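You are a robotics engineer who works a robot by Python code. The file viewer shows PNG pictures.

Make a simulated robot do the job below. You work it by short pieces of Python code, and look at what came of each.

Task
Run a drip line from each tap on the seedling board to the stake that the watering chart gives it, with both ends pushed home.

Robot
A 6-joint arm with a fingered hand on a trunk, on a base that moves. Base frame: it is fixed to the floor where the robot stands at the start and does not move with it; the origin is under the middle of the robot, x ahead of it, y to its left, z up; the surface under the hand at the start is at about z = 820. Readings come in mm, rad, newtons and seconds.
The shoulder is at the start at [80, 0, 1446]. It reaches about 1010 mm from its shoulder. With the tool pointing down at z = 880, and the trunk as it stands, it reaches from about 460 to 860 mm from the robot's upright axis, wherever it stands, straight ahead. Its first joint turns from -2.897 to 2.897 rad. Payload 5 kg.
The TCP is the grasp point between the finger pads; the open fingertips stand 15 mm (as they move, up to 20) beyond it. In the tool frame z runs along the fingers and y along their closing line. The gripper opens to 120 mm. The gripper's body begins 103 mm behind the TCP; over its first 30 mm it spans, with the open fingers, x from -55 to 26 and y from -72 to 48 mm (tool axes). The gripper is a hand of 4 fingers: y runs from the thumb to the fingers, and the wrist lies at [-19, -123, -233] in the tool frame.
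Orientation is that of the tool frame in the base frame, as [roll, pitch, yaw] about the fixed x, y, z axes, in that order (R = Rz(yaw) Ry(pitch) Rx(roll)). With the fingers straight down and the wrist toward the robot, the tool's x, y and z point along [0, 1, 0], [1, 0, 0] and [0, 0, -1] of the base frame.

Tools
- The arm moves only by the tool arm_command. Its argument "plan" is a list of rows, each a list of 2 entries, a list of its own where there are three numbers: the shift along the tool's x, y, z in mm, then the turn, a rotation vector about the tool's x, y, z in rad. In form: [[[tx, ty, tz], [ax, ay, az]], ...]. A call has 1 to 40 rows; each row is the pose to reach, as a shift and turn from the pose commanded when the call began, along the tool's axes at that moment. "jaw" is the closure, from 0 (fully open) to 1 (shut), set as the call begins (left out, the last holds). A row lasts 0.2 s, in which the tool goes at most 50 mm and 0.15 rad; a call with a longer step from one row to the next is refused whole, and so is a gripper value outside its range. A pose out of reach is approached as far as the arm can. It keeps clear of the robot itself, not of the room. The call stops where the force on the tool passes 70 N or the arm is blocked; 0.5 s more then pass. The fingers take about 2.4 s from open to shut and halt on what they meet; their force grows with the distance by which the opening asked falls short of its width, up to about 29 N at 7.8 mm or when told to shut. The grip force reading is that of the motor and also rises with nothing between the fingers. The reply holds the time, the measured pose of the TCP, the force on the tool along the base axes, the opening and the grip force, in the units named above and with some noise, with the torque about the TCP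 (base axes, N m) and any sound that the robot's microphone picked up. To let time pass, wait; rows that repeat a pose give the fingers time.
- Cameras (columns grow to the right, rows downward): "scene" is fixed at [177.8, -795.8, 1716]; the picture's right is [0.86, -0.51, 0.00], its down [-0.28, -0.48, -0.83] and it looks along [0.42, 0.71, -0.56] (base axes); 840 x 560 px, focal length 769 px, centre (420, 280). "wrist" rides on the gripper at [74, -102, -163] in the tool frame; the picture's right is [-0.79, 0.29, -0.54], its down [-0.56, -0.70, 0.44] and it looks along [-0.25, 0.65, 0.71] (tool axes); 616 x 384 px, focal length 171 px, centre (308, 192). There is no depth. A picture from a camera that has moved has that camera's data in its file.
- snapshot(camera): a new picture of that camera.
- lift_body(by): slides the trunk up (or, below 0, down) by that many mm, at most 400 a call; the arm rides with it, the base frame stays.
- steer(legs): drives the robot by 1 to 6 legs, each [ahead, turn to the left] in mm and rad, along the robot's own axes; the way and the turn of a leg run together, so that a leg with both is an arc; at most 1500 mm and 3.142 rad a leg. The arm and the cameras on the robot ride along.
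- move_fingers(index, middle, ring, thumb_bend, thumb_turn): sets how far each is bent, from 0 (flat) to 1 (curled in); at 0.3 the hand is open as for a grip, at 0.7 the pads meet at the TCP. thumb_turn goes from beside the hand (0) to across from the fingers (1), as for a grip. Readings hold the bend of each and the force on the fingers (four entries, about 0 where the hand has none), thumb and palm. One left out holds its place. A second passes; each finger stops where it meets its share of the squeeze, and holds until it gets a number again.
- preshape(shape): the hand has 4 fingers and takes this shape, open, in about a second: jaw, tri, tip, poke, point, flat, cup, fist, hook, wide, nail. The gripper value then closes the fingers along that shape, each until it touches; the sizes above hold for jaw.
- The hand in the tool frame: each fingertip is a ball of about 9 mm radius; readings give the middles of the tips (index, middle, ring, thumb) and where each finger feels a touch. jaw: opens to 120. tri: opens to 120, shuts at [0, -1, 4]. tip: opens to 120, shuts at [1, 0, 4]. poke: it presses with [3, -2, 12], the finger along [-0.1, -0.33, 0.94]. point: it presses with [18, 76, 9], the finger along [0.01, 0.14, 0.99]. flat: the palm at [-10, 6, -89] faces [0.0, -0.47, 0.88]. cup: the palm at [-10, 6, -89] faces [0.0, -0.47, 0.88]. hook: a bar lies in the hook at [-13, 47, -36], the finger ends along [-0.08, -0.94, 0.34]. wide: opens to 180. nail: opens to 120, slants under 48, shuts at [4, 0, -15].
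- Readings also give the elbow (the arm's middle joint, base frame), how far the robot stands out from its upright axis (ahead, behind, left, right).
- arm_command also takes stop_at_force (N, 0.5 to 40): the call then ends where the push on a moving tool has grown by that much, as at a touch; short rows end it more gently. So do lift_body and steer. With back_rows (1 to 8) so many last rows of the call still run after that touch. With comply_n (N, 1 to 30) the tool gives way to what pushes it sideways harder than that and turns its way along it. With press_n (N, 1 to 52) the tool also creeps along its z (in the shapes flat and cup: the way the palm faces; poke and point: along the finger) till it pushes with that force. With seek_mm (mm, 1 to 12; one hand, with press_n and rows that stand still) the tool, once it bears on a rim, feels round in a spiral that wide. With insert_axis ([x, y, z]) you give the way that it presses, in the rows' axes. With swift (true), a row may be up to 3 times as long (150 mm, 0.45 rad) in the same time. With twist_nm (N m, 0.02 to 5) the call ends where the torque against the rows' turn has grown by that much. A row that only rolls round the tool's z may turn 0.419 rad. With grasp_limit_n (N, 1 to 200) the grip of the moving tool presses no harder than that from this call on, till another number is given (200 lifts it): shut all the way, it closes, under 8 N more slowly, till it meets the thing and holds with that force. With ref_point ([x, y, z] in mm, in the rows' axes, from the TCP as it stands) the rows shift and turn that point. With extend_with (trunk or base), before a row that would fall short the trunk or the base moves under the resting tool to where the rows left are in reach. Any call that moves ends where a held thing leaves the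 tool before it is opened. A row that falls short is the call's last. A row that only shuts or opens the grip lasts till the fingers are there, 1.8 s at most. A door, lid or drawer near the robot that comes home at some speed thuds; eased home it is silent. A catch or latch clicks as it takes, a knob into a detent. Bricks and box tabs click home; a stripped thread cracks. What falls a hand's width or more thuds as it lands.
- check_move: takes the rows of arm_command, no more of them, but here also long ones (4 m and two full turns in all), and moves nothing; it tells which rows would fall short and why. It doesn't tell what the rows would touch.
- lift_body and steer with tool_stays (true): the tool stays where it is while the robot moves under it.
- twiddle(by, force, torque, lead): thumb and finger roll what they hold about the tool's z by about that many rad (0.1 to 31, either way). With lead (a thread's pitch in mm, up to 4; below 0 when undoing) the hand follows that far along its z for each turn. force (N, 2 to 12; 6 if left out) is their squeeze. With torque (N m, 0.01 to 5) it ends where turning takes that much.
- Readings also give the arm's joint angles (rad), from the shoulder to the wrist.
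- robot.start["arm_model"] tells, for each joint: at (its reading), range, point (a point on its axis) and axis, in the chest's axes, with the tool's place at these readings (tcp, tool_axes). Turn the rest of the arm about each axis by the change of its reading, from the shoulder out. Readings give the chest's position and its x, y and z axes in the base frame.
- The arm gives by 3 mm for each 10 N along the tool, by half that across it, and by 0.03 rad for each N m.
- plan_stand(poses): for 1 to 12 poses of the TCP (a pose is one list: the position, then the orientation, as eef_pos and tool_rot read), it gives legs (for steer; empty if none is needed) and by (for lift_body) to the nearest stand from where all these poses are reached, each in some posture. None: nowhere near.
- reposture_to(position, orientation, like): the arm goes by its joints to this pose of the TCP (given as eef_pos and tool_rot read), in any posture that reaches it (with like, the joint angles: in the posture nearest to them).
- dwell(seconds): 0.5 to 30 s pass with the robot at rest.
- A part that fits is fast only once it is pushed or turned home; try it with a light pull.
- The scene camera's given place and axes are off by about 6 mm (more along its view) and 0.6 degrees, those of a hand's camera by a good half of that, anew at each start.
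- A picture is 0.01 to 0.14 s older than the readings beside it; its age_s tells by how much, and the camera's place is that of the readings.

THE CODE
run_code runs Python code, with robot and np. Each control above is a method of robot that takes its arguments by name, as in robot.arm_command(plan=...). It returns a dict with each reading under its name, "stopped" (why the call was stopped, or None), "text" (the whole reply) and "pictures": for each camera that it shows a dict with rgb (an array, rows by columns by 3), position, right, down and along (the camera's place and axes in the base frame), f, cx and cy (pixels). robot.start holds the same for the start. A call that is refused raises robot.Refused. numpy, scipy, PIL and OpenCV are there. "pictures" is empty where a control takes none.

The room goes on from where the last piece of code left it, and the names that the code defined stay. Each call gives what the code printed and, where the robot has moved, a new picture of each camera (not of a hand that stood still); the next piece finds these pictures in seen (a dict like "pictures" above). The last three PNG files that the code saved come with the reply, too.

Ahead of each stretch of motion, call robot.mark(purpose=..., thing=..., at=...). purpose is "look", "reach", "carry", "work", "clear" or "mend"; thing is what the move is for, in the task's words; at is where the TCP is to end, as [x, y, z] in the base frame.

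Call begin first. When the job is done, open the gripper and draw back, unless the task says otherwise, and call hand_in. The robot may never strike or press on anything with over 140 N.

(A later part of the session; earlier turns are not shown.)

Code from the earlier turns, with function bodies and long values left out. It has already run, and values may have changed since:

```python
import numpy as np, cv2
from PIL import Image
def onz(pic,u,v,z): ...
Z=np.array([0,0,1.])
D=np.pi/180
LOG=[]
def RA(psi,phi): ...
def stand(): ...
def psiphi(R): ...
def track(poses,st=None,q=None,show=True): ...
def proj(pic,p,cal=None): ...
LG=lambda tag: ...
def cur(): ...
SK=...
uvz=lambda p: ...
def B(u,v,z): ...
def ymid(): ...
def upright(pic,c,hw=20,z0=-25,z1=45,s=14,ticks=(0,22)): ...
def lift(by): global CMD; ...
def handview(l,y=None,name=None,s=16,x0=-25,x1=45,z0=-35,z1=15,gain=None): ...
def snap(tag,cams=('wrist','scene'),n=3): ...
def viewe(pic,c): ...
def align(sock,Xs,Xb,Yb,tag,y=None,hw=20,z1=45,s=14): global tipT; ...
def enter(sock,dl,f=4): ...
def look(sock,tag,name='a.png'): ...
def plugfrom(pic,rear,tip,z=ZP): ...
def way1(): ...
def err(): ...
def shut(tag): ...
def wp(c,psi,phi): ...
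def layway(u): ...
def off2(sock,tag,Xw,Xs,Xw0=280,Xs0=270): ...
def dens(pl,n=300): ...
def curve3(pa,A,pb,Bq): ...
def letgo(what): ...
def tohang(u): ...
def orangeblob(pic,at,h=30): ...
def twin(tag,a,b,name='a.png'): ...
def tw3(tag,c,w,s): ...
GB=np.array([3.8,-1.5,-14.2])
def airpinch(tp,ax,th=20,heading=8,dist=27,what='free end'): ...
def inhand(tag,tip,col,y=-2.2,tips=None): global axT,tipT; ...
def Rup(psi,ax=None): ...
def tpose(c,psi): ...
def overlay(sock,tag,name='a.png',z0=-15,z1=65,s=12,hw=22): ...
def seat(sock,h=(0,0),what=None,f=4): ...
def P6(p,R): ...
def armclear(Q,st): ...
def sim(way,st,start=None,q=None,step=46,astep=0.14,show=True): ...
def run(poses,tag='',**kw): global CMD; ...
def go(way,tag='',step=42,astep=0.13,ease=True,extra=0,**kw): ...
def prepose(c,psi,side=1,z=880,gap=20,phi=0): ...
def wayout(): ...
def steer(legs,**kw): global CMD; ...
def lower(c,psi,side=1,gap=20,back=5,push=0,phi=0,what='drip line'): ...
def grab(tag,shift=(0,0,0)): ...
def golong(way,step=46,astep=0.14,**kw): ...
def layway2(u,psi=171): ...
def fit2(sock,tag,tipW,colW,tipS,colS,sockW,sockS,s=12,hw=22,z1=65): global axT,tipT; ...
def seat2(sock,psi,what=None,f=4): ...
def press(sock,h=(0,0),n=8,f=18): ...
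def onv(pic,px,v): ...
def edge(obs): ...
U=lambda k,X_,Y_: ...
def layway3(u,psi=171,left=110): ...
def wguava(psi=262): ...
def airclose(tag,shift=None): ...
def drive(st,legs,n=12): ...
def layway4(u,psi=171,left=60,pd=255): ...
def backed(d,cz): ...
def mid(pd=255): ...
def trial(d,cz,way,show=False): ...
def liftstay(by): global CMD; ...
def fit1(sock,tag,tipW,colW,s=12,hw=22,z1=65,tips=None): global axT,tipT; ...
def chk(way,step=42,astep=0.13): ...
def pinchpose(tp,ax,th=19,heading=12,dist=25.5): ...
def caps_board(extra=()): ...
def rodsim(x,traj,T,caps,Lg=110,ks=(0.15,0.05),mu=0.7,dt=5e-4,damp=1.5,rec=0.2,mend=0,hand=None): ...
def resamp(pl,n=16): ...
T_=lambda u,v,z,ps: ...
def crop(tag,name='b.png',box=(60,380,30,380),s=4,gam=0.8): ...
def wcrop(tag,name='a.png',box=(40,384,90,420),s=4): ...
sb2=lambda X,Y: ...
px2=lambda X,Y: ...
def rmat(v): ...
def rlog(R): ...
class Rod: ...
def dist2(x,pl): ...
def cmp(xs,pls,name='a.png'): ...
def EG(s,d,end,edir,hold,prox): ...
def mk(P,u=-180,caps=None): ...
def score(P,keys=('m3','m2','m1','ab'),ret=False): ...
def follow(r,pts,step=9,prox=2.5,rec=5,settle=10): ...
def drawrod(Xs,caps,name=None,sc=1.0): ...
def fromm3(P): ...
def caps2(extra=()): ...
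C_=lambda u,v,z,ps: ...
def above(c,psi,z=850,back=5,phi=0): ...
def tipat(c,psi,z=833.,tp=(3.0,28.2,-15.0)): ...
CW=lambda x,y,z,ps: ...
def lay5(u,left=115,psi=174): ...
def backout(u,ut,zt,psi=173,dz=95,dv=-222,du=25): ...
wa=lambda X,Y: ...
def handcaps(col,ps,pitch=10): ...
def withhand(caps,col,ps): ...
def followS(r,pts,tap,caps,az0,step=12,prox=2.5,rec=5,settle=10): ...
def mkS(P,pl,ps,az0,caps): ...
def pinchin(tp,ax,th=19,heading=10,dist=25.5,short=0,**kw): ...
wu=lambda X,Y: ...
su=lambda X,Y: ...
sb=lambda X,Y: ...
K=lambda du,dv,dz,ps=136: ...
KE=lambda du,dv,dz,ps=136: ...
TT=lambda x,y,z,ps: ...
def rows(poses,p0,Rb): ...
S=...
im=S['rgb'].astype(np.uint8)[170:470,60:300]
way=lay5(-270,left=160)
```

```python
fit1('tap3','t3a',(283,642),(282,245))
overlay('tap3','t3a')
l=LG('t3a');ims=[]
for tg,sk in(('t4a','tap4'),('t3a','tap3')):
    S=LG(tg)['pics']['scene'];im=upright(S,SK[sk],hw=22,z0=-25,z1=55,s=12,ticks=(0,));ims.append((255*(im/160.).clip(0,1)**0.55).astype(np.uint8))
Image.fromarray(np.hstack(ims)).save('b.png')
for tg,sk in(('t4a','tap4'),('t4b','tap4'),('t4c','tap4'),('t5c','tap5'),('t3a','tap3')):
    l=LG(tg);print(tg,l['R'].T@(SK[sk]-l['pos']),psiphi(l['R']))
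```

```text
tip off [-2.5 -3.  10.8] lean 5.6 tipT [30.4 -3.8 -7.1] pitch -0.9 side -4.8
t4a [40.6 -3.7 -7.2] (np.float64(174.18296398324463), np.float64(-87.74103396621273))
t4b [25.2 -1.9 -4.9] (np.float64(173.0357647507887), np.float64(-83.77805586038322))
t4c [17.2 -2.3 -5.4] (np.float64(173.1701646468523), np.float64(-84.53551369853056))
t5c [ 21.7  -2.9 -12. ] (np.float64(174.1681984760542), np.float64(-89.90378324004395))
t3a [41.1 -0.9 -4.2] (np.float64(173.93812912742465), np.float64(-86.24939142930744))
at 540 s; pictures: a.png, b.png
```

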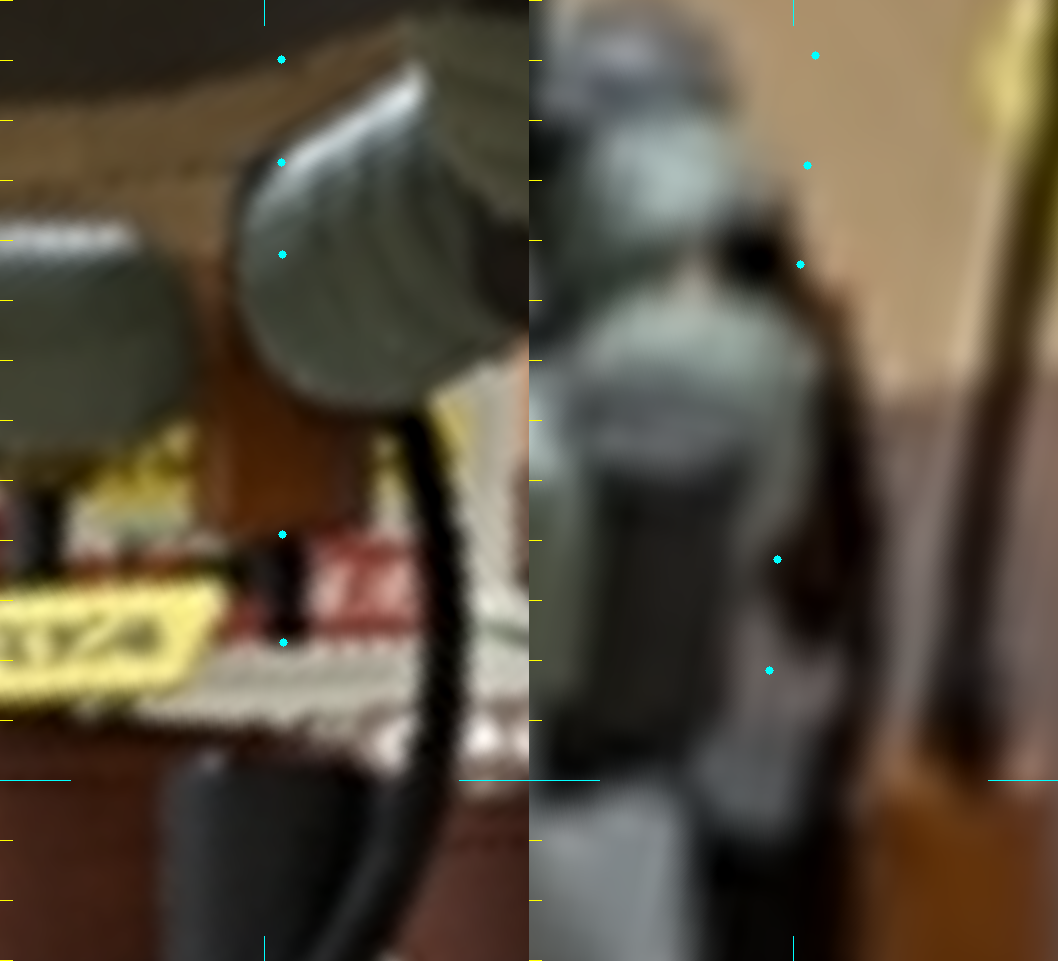

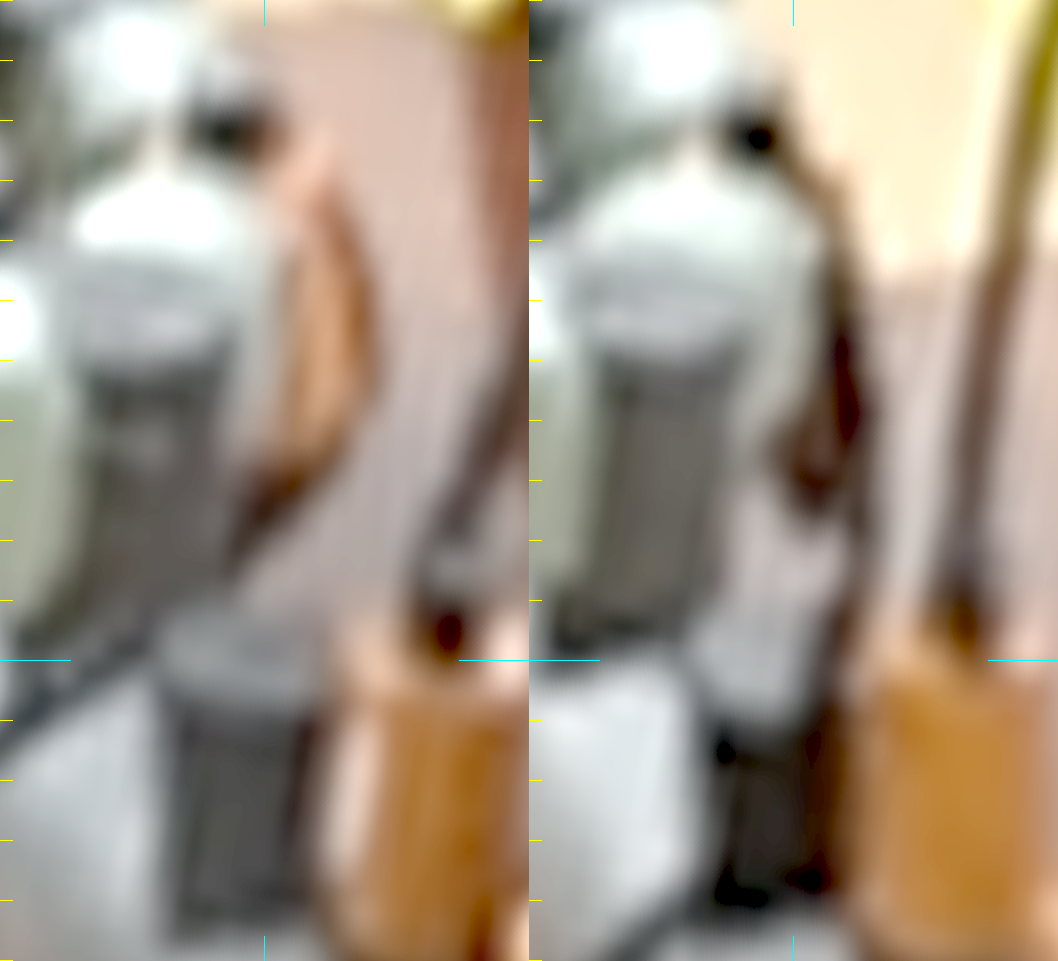

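```python
fit2('tap3','t3a',(283,642),(282,245),813,780,270,781)
```

```text
tip off [ 2.7  0.2 11.5] lean 5.8 tipT [29.5 -0.1 -2.3] pitch 8.7 side 1.3
at 540 s; pictures: none, as the robot has not moved
```

```python
tipT=np.array([29.6,-1.1,-3.8]);axT=np.array([1,-0.005,np.tan(7*D)]);axT/=np.linalg.norm(axT)
seat2('tap3',173.5,'drip line into tap 3')
snap('t3b');overlay('tap3','t3b',z0=-25,z1=55)
```

```text
rows 8 margin 0.83 maxjump 0.04 elbow z 836 wrist z 949 end q [-0.61, 0.31, 0.0, 1.71, -0.36, -0.57, -1.17]
t 541.5 pos [465.6 817.  908.6] psi,phi 173.6 -83.0 F [-0.6, -0.5, 0.0] T [-0.02, 0.04, -0.01] w 4.0 gf 28.7 ff [27.6, 0.0, 0.0, 0.1, 29.0, 0.0] stopped stopped in row 7: the force on the tool changed by as much as was asked; the commanded pose now lies on the row's line, as far along as the tool got
  tips [5.8, 11.3, -14.1] [3.7, -13.3, -16.1] q [-0.609, 0.314, 0.0, 1.726, -0.347, -0.595, -1.183] chest z 1212.0
  | touch: [[3.1, 5.0, -8.4], -, -, [4.3, -7.7, -9.1]]
  | joints allow a turn about the tool's z of: [0.175, -3.316]
  | stopped in row 7: the force on the tool changed by as much as was asked; the commanded pose now lies on the row's line, as far along as the tool got
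tip rel [-0.4  0.2 -1.1] axis [-0.0, 0.0, -1.0]
at 541 s; pictures: scene, wrist, a.png
```

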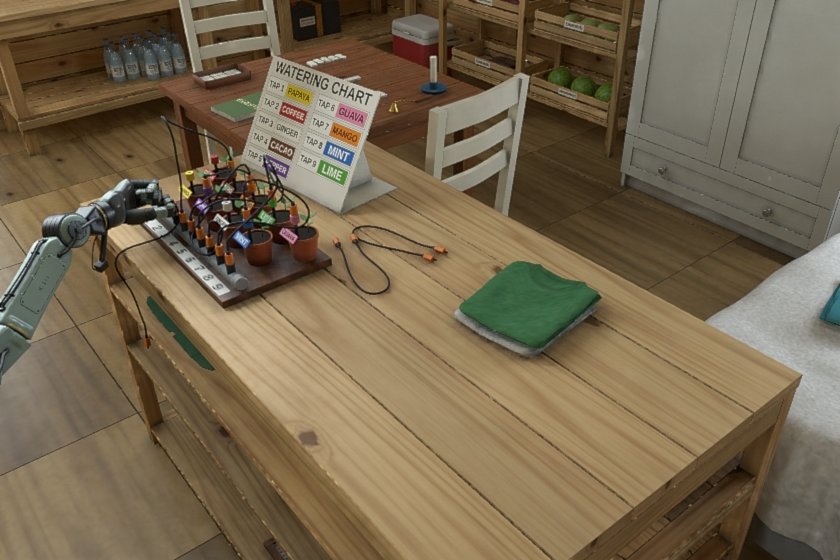

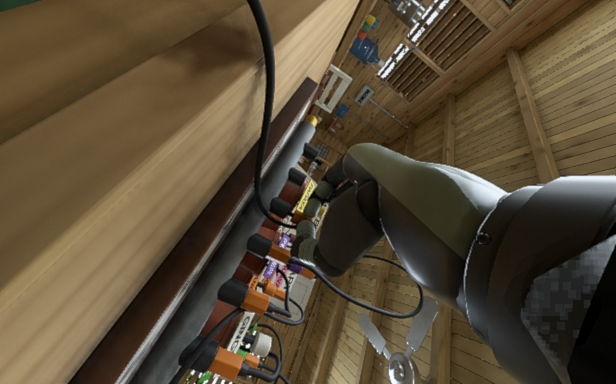

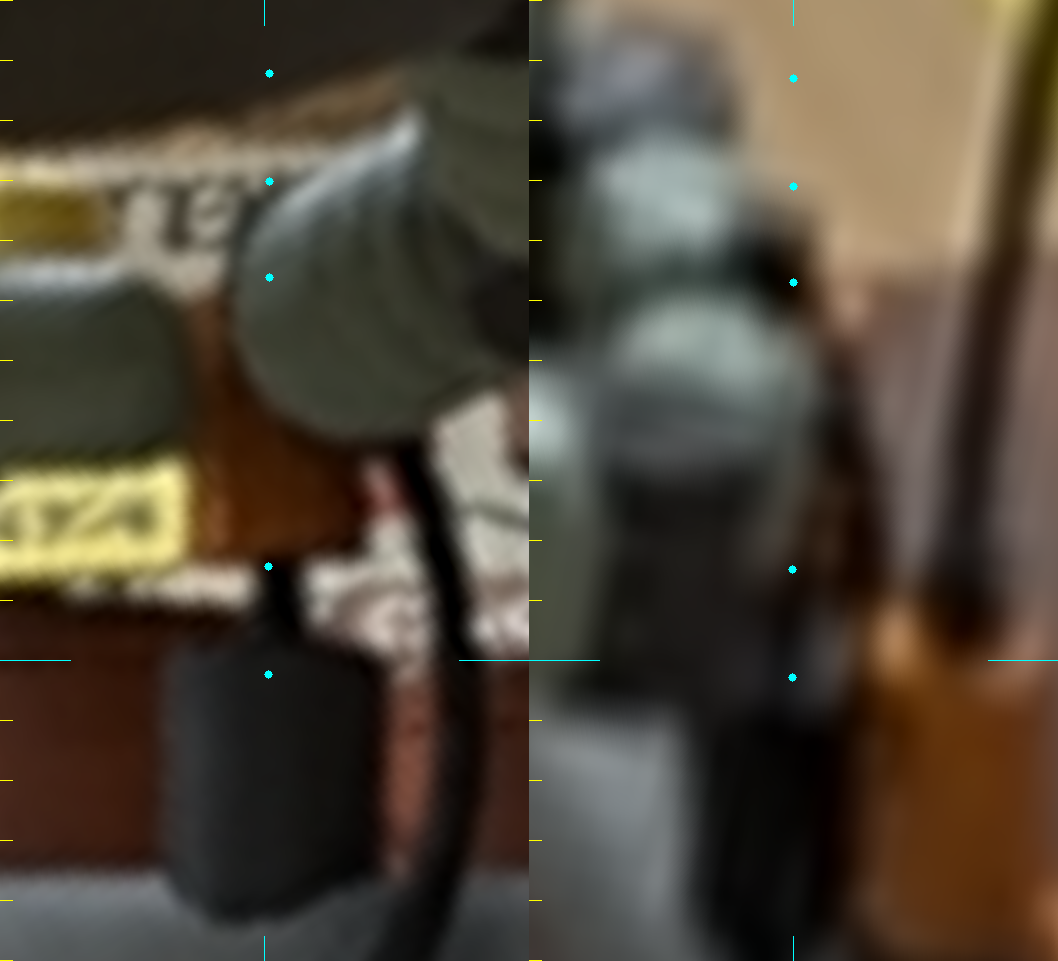

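```python
ok=press('tap3')
snap('t3c');overlay('tap3','t3c',z0=-25,z1=55)
```

```text
rows 8 margin 0.84 maxjump 0.00 elbow z 837 wrist z 956 end q [-0.61, 0.31, 0.0, 1.72, -0.35, -0.59, -1.18]
t 543.3 pos [465.  817.8 902.3] psi,phi 173.7 -83.5 F [0.3, 0.3, 16.8] T [0.01, 0.14, 0.03] w 2.9 gf 28.4 ff [29.4, 0.0, 0.0, 0.0, 30.8, 0.1] stopped None
  tips [4.7, 10.3, -13.7] [-1.2, -14.1, -14.8] q [-0.611, 0.307, 0.0, 1.7, -0.374, -0.552, -1.152] chest z 1210.9
  | mean force: [0.16, -1.14, 11.54]
  | touch: [[1.3, 4.9, -7.7], -, -, [0.7, -8.2, -8.2]]
  | joints allow a turn about the tool's z of: [0.175, -3.142]
tip rel [-0.7  1.2 -7.5] no snap
at 543 s; pictures: scene, wrist, a.png
```

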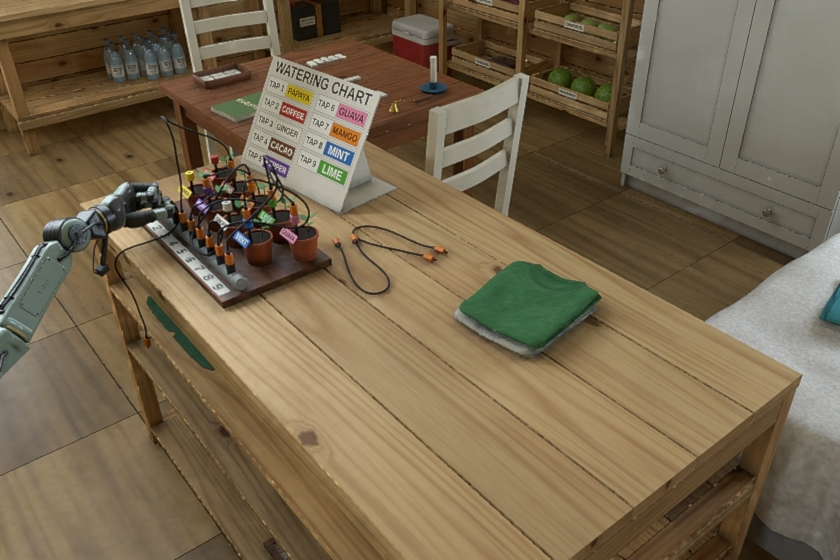

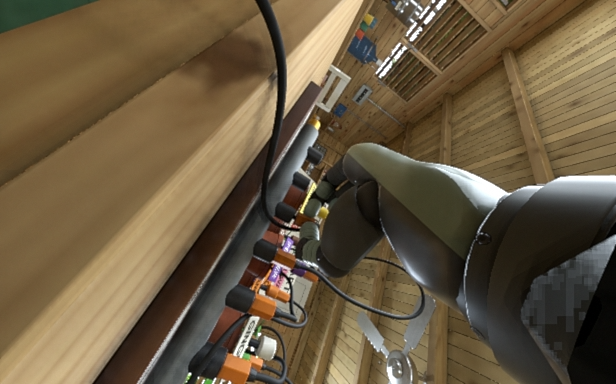

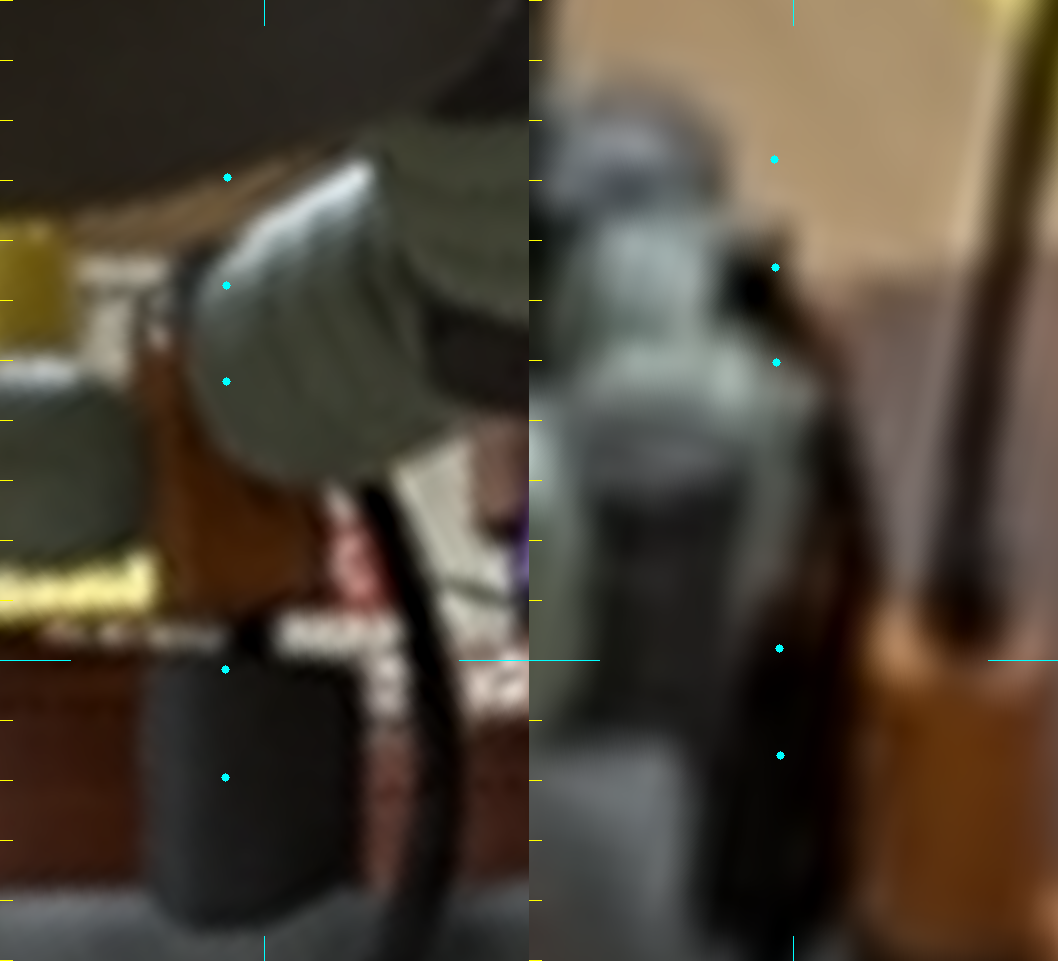

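```python
e1,_=viewe(LG('t3c')['pics']['wrist'],SK['tap3']);print(e1)
ok=press('tap3',h=(2.2*e1[0]+0.5,2.2*e1[1]),n=7,f=21)
snap('t3d');overlay('tap3','t3d',z0=-25,z1=55)
```

```text
[ 0.4 -0.9  0. ]
rows 7 margin 0.87 maxjump 0.01 elbow z 836 wrist z 944 end q [-0.61, 0.31, 0.0, 1.69, -0.38, -0.55, -1.15]
t 545.0 pos [465.3 818.4 896.4] psi,phi 173.6 -83.7 F [0.6, 3.5, 20.2] T [0.11, 0.26, -0.04] w 2.8 gf 28.9 ff [31.2, 0.0, 0.0, 0.1, 30.0, 0.1] stopped None
  tips [4.7, 10.3, -13.7] [-1.2, -14.1, -14.8] q [-0.607, 0.302, 0.0, 1.691, -0.377, -0.534, -1.141] chest z 1210.9
  | mean force: [0.14, 3.56, 17.96]
  | touch: [[1.1, 4.6, -8.3], -, -, [-3.0, -7.0, -9.4]]
  | joints allow a turn about the tool's z of: [0.175, -2.967]
  | heard: snap
tip rel [ -0.3   1.9 -13.4] SNAP
at 545 s; pictures: scene, wrist, a.png
```

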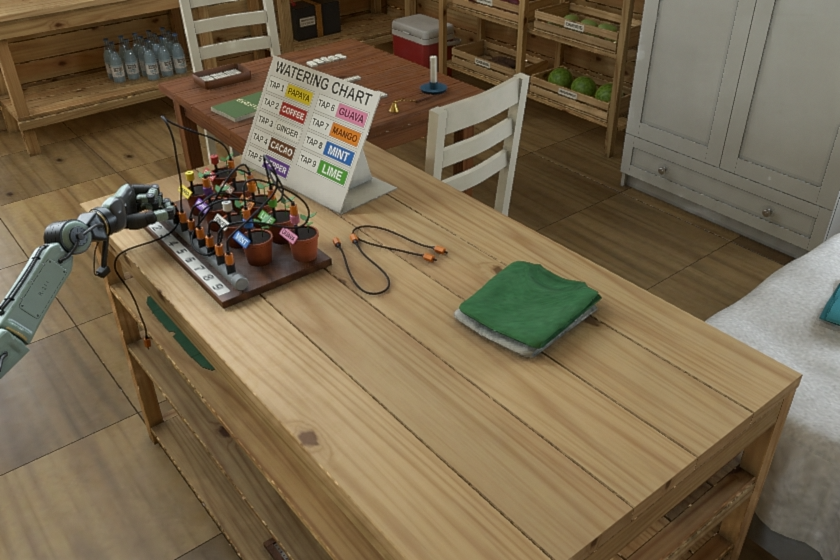

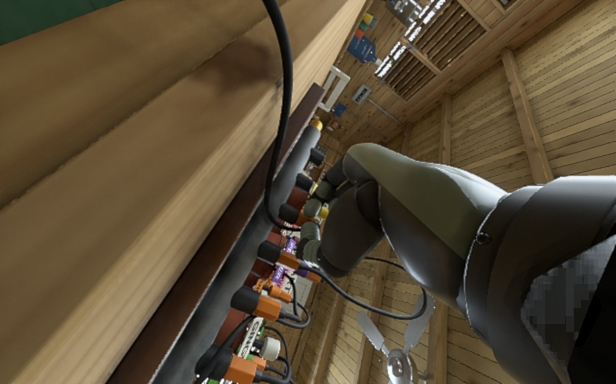

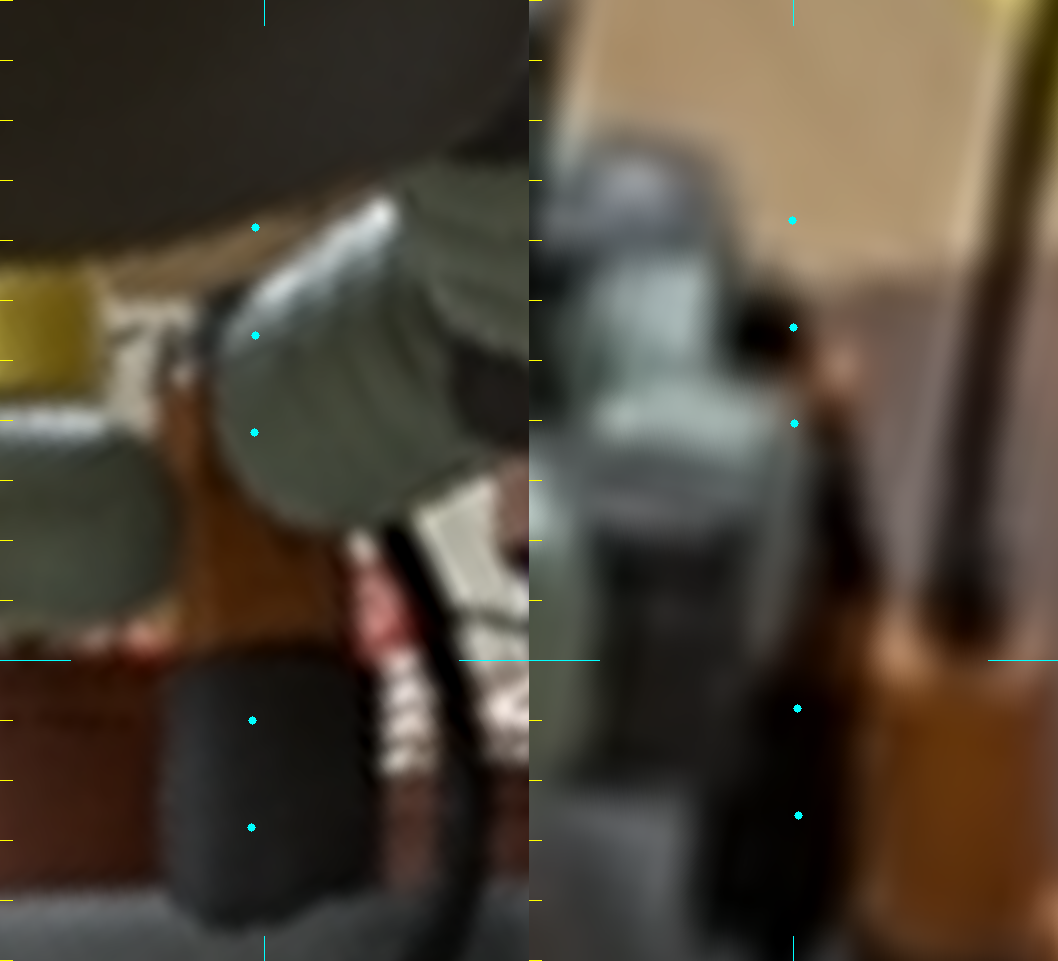

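```python
S=LG('t3d')['pics']['scene']
crop('t3d','a.png',box=(200,380,80,220),s=6)
for v_ in(-125,-135,-145,-155): print(v_,np.round(uvz(onv(S,(147,342),v_))),np.round(uvz(onv(S,(116.5,262),v_))))
```

```text
-125 [-302. -125.  554.] [-386. -125.  745.]
-135 [-261. -135.  584.] [-343. -135.  770.]
-145 [-220. -145.  614.] [-299. -145.  795.]
-155 [-178. -155.  645.] [-256. -155.  821.]
at 545 s; pictures: a.png
```

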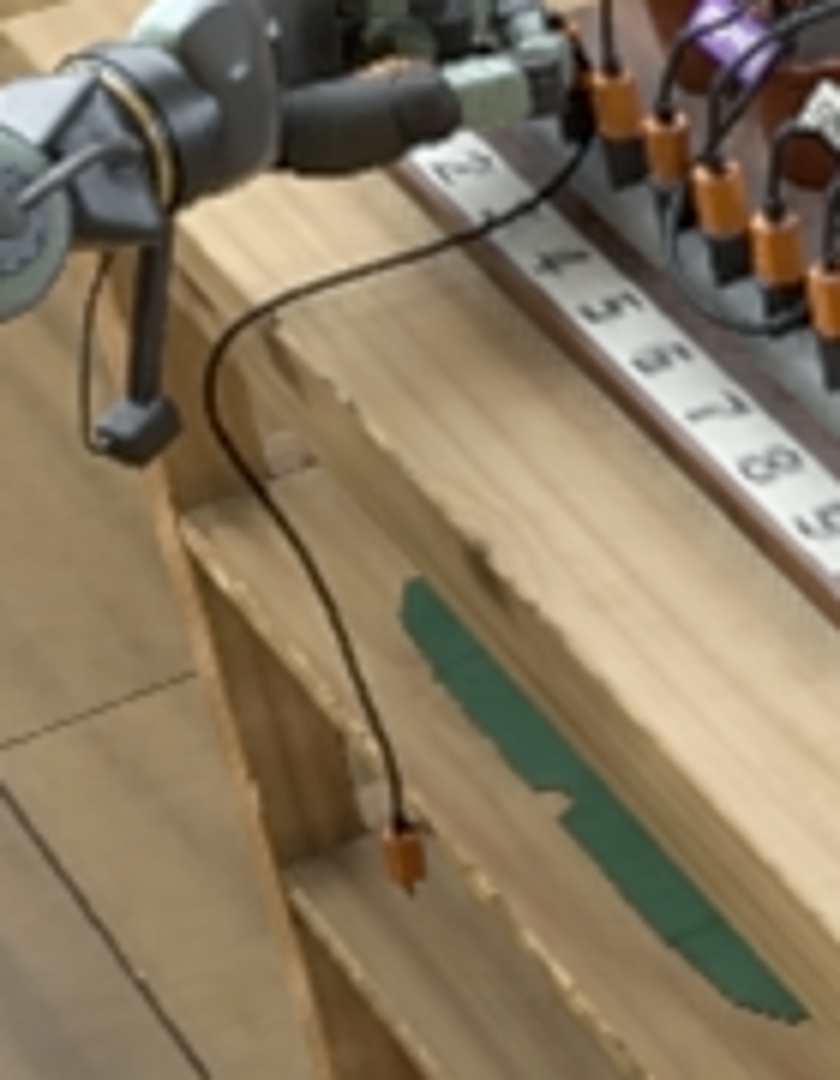

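```python
letgo('drip line at tap 3')
p,R=cur()
way=[(p-30*R[:,2]+2*Z,R),(B(-266,-120,912),RA(177,-81)),(B(-258,-205,875),RA(183,-75)),(B(-255,-222,800),RA(188,-70))]
t=sim(way,stand());chk(way)
s=stand();track([(B(-255,-222,650),RA(188,-70)),(B(-290,-115,560),RA(188,-71))],(s[0],s[1],s[2],s[3]-150),t['q'])
robot.mark(purpose='reach',thing='free end of drip line 3',at=[float(v) for v in B(-290,-115,560)])
go(way,jaw=0.7)
lift(-150)
snap('hg3');wcrop('hg3','a.png',box=(60,384,90,420),s=3);crop('hg3','b.png',box=(220,440,20,240),s=5)
```

```text
t 545.8 pos [465.5 818.3 896.7] psi,phi 173.7 -82.8 F [-1.7, 3.5, 3.5] T [0.08, 0.09, -0.02] w 2.8 gf 29.4 ff [32.0, 0.0, 0.0, 0.0, 30.0, 0.0] stopped None
  tips [4.7, 10.3, -13.7] [-1.2, -14.1, -14.8] q [-0.607, 0.305, 0.0, 1.703, -0.361, -0.562, -1.159] chest z 1210.7
  | mean force: [0.06, 3.28, 10.36]
  | touch: [[2.4, 4.6, -7.7], -, -, [-2.9, -6.4, -8.6]]
  | joints allow a turn about the tool's z of: [0.175, -3.316]
t 547.5 pos [465.6 818.5 896.6] psi,phi 173.7 -82.8 F [0.7, -0.2, 0.4] T [0.0, 0.02, 0.0] w 27.9 gf 0.0 ff [0.0, 0.0, 0.0, 0.0, 0.0, 0.0] stopped None
  tips [3.7, 22.9, -14.5] [2.7, -24.2, -15.5] q [-0.609, 0.305, 0.0, 1.705, -0.363, -0.562, -1.157] chest z 1210.9
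  | mean force: [0.1, 0.12, 0.47]
  | joints allow a turn about the tool's z of: [0.175, -3.316]
rows 8 margin 0.32 maxjump 0.14 elbow z 802 wrist z 898 end q [-0.76, -0.2, 0.0, 2.16, -0.1, -0.67, -1.26]
   clearance 136 [-214. -268.  948.]
every row is in reach
fingertips at the last pose, as now bent (base frame): [[225.0, 788.0, 800.0], [195.0, 757.0, 829.0], [194.0, 753.0, 853.0], [229.0, 742.0, 803.0]]
rows 2 margin 0.41 maxjump 0.50 elbow z 654 wrist z 654 end q [-0.64, 0.03, 0.0, 1.66, 0.13, -0.38, -1.5]
rows 9 margin 0.33 maxjump 0.12 elbow z 802 wrist z 898 end q [-0.76, -0.2, 0.0, 2.16, -0.1, -0.67, -1.26]
t 549.9 pos [243.5 768.1 799.8] psi,phi 188.1 -69.8 F [-0.3, 0.5, -0.1] T [0.02, -0.05, 0.04] w 36.4 gf 0.1 ff [0.1, 0.0, 0.0, 0.0, 0.0, 0.0] stopped None
  tips [3.4, 26.7, -13.8] [2.7, -28.6, -17.3] q [-0.747, -0.199, 0.0, 2.159, -0.084, -0.674, -1.279] chest z 1210.9
  | joints allow a turn about the tool's z of: [0.349, -2.269]
  err [ 2.7 -2.8 -0.2] [ 0.   0.2 -0.4]
t 552.3 pos [243.8 768.3 650.5] psi,phi 188.1 -69.8 F [-0.7, -0.1, 0.2] T [-0.05, 0.0, 0.01] w 36.4 gf 0.1 ff [0.0, 0.0, 0.0, 0.0, 0.1, 0.0] stopped None
  tips [3.4, 26.7, -13.8] [2.7, -28.6, -17.3] q [-0.747, -0.197, 0.0, 2.162, -0.082, -0.679, -1.279] chest z 1061.9
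at 552 s; pictures: scene, wrist, a.png, b.png
```

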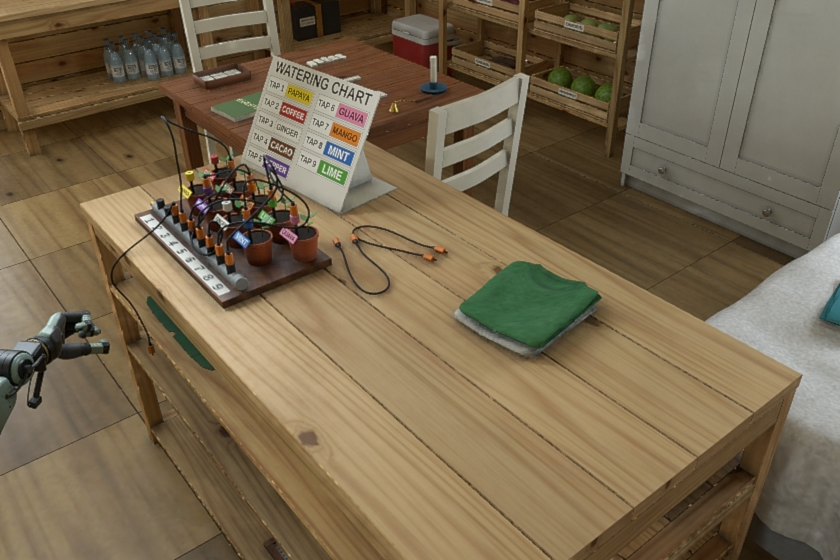

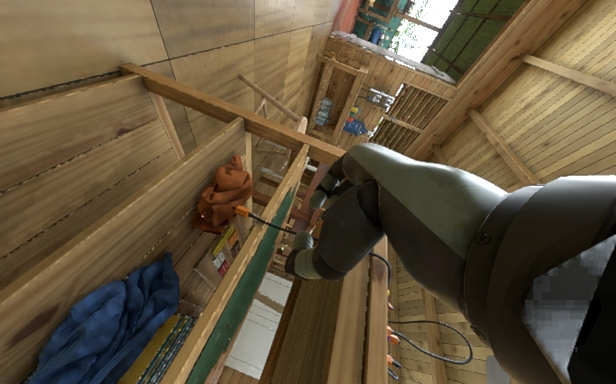

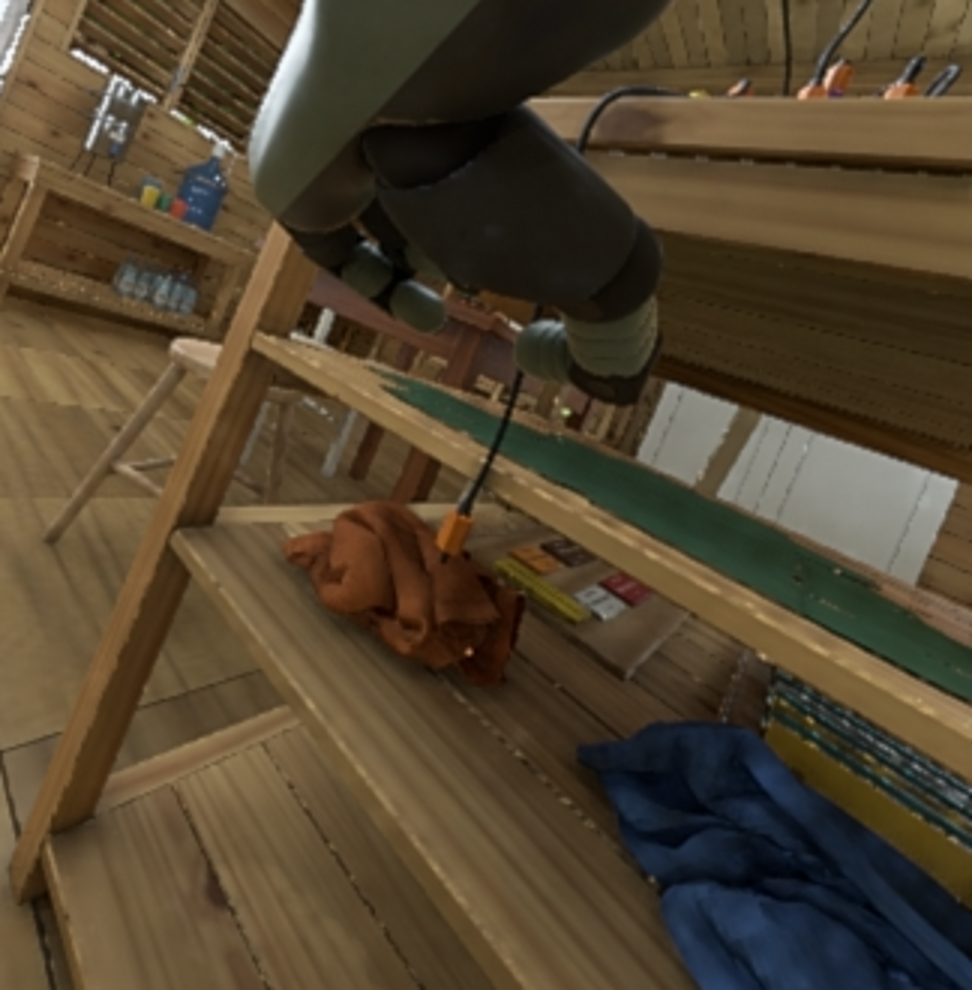

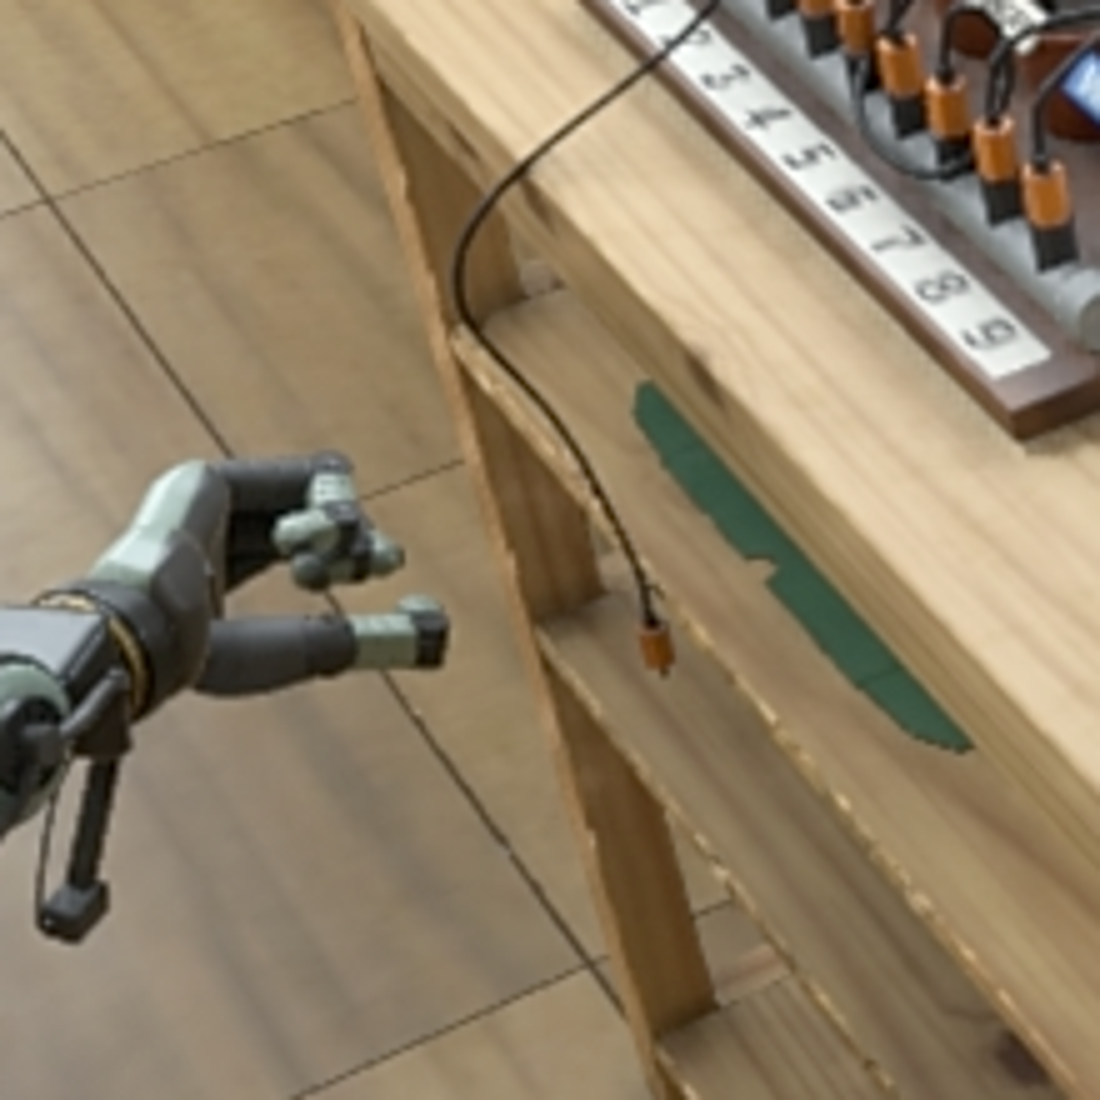

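```python
c=twin('hg3',(241.5,211.3),(151.0,349.2))
```

```text
centre [-282.4 -125.   543.2] [array([ 0.1, -0. ]), array([0.1, 0.1])]
at 552 s; pictures: a.png
```

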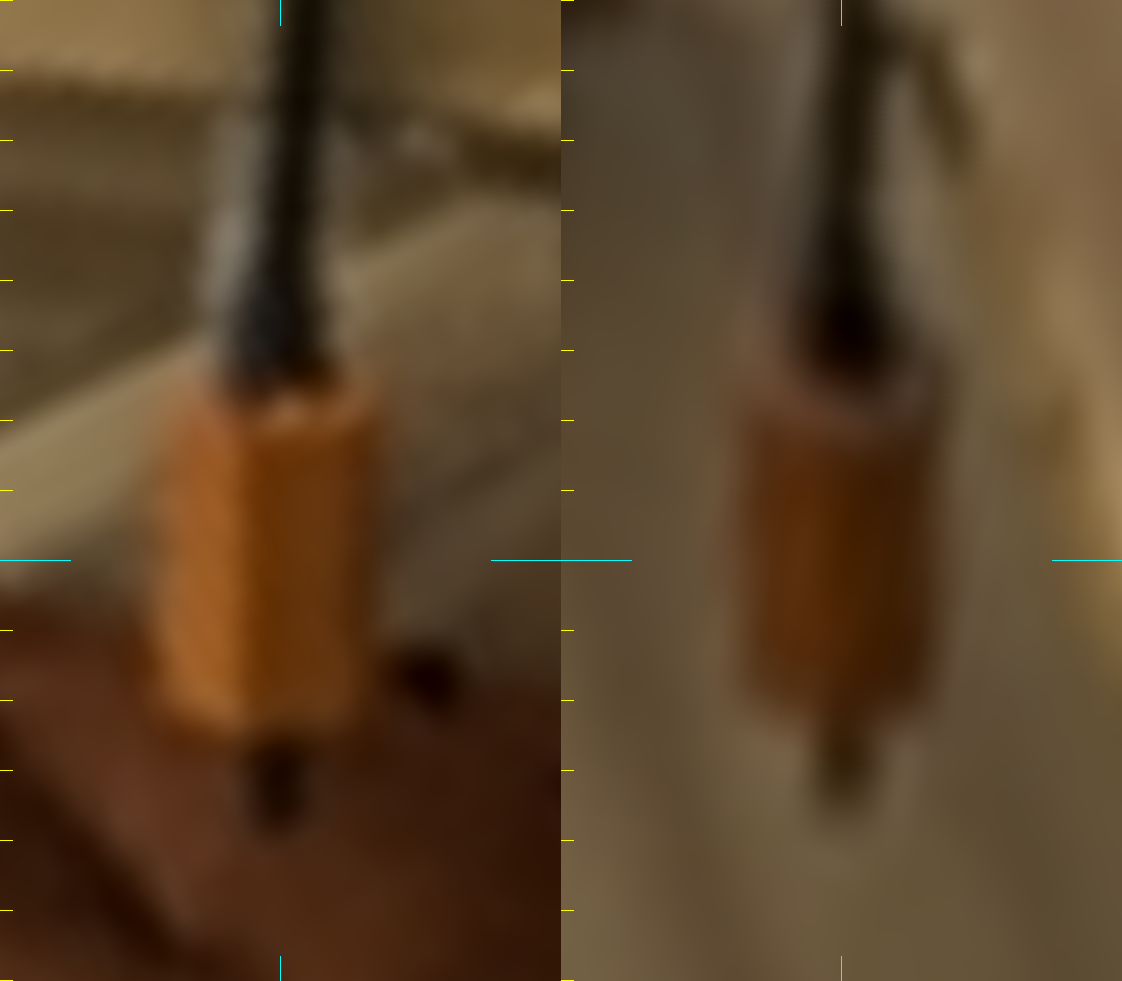

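```python
tp=tw3('hg3',c,(275,830),(843,812));cl=tw3('hg3',c,(283,268),(848,268));ax=(tp-cl)/np.linalg.norm(tp-cl);print(ax,np.linalg.norm(tp-cl))
tp=c+20.5*ax
p,R=pinchpose(tp,ax,10,8,25);print(psiphi(R),uvz(p))
way=[(p-R[:,2]*65+12*Z,R),(p-R[:,2]*30,R)]
t=sim(way+[(p,R)],stand());chk(way+[(p,R)])
go(way,step=35)
snap('hg3b');c2=twin('hg3b',proj(LG('hg3b')['pics']['wrist'],c),proj(LG('hg3b')['pics']['scene'],c))
```

```text
[-283.2 -124.6  524. ] [array([ 0.2, -0. ]), array([0.1, 0.2])]
[-282.3 -124.5  563.9] [array([-0.,  0.]), array([0., 0.])]
[-0.  0. -1.] 39.94120612498006
(np.float64(187.99677778715557), np.float64(-79.84682924364587)) [-283.8 -110.4  549. ]
rows 5 margin 0.50 maxjump 0.44 elbow z 653 wrist z 607 end q [-0.64, 0.01, 0.0, 1.53, 0.34, -0.11, -1.79]
   clearance 154 [-159. -336.  607.]
every row is in reach
fingertips at the last pose, as now bent (base frame): [[332.0, 835.0, 548.0], [297.0, 799.0, 569.0], [292.0, 794.0, 593.0], [336.0, 781.0, 548.0]]
rows 5 margin 0.49 maxjump 0.19 elbow z 653 wrist z 612 end q [-0.69, -0.05, 0.0, 1.61, -0.11, -0.12, -1.34]
t 553.7 pos [320.3 806.7 554.7] psi,phi 187.8 -79.6 F [0.9, -0.5, 0.7] T [0.01, 0.0, 0.02] w 36.4 gf 0.1 ff [0.0, 0.0, 0.1, 0.0, 0.0, 0.0] stopped None
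  tips [3.4, 26.7, -13.8] [2.7, -28.6, -17.3] q [-0.679, -0.056, 0.0, 1.627, -0.072, -0.138, -1.381] chest z 1061.8
  | joints allow a turn about the tool's z of: [0.0, -3.491]
  err [ 2.2 -4.   0.4] [ 0.3  0.2 -0.5]
centre [-282.3 -125.1  543.2] [array([-0.1,  0. ]), array([-0. ,  0.1])]
at 554 s; pictures: scene, wrist, a.png
```

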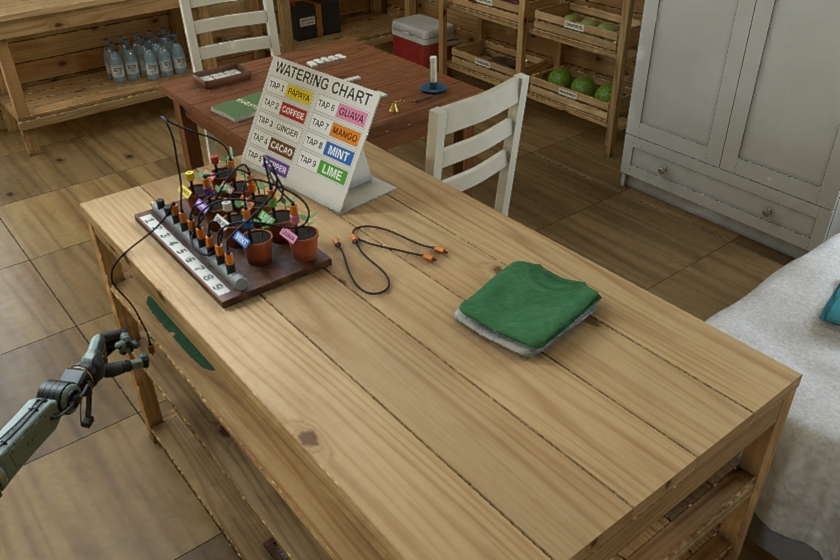

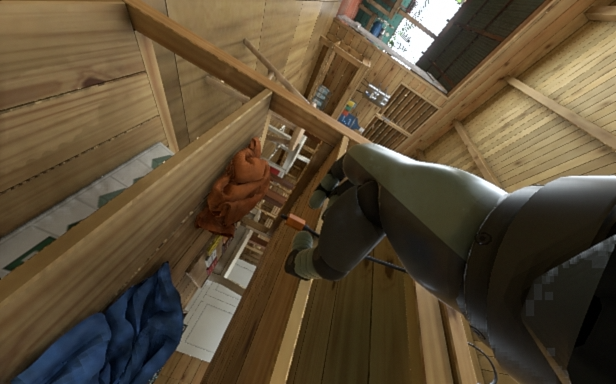

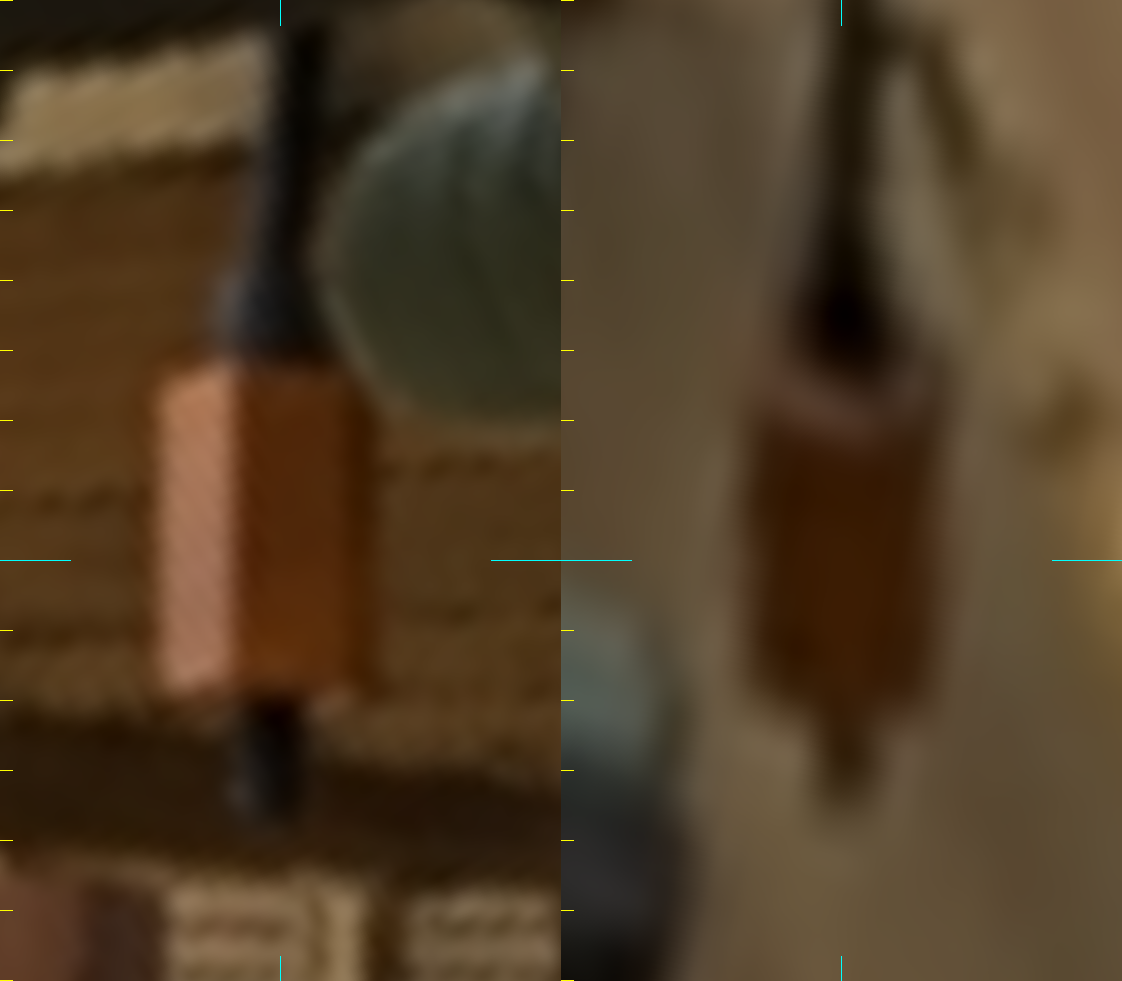

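```python
tp=tw3('hg3b',c2,(265,828),(843,815));cl=tw3('hg3b',c2,(270,265),(846,268));ax=(tp-cl)/np.linalg.norm(tp-cl);print(ax)
for th,hd in((10,8),(14,8),(17,8),(14,2),(14,-4),(14,14)):
    p,R=pinchpose(tp,ax,th,hd,25);print(th,hd,end=' ');sim([(p-R[:,2]*14,R),(p,R)],stand(),step=16)
```

```text
[-283.6 -124.7  523.9] [array([-0.2,  0. ]), array([-0.,  0.])]
[-282.7 -124.9  563.9] [array([-0.4,  0.2]), array([-0.2, -0.1])]
[ 0.  0. -1.]
10 8 rows 3 margin 0.97 maxjump 0.22 elbow z 654 wrist z 606 end q [-0.64, 0.01, 0.0, 1.53, 0.34, -0.1, -1.79]
   clearance 155 [-160. -337.  606.]
14 8 rows 3 margin 0.94 maxjump 0.13 elbow z 654 wrist z 621 end q [-0.63, 0.01, 0.0, 1.57, 0.25, -0.19, -1.66]
   clearance 150 [-160. -332.  621.]
17 8 rows 3 margin 0.92 maxjump 0.15 elbow z 654 wrist z 629 end q [-0.63, 0.02, 0.0, 1.59, 0.23, -0.27, -1.61]
   clearance 146 [-160. -328.  632.]
14 2 rows 3 margin 0.95 maxjump 0.48 elbow z 654 wrist z 621 end q [-0.7, 0.02, 0.0, 1.56, -0.56, -0.22, -0.84]
   clearance 162 [-182. -344.  621.]
14 -4 rows 4 margin 0.95 maxjump 0.57 elbow z 654 wrist z 618 end q [-0.76, 0.04, 0.0, 1.54, -0.97, -0.34, -0.41]
   clearance 171 [-206. -353.  622.]
14 14 rows 3 margin 0.72 maxjump 0.65 elbow z 654 wrist z 620 end q [-0.57, 0.01, 0.0, 1.57, 0.85, -0.29, -2.28]
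   clearance 136 [-139. -318.  620.]
at 554 s; pictures: none, as the robot has not moved
```

```python
pinchin(tp,ax,13,8,25,stop_at_force=3)
snap('hg3c',cams=('wrist',));handview(LG('hg3c'),y=-2.2,name='a.png')
l=LG('hg3c');print('tip in tool',l['R'].T@(tp-l['pos']),'collar',l['R'].T@(cl-l['pos']),GB)
```

```text
rows 3 margin 0.95 maxjump 0.13 elbow z 654 wrist z 617 end q [-0.64, 0.02, 0.0, 1.56, 0.22, -0.17, -1.64]
t 555.4 pos [349.1 814.9 548.6] psi,phi 187.7 -77.4 F [0.0, -0.6, 0.1] T [-0.01, 0.0, -0.01] w 36.4 gf 0.0 ff [0.0, 0.0, 0.0, 0.0, 0.1, 0.1] stopped None
  tips [3.4, 26.7, -13.8] [2.7, -28.6, -17.3] q [-0.635, 0.012, 0.0, 1.56, 0.206, -0.176, -1.637] chest z 1061.8
  | joints allow a turn about the tool's z of: [0.0, -3.491]
  err [ 2.8 -3.8 -0.7] [ 0.4 -0.1 -0.6]
pinch point off (tool) [-0.6  0.9 -1.7]
hand view y -2.2 x=X/16+-25 z=Y/16+-35
tip in tool [27.   0.2 -9.5] collar [-12.   -0.3 -18.4] [  3.8  -1.5 -14.2]
at 555 s; pictures: scene, wrist, a.png
```

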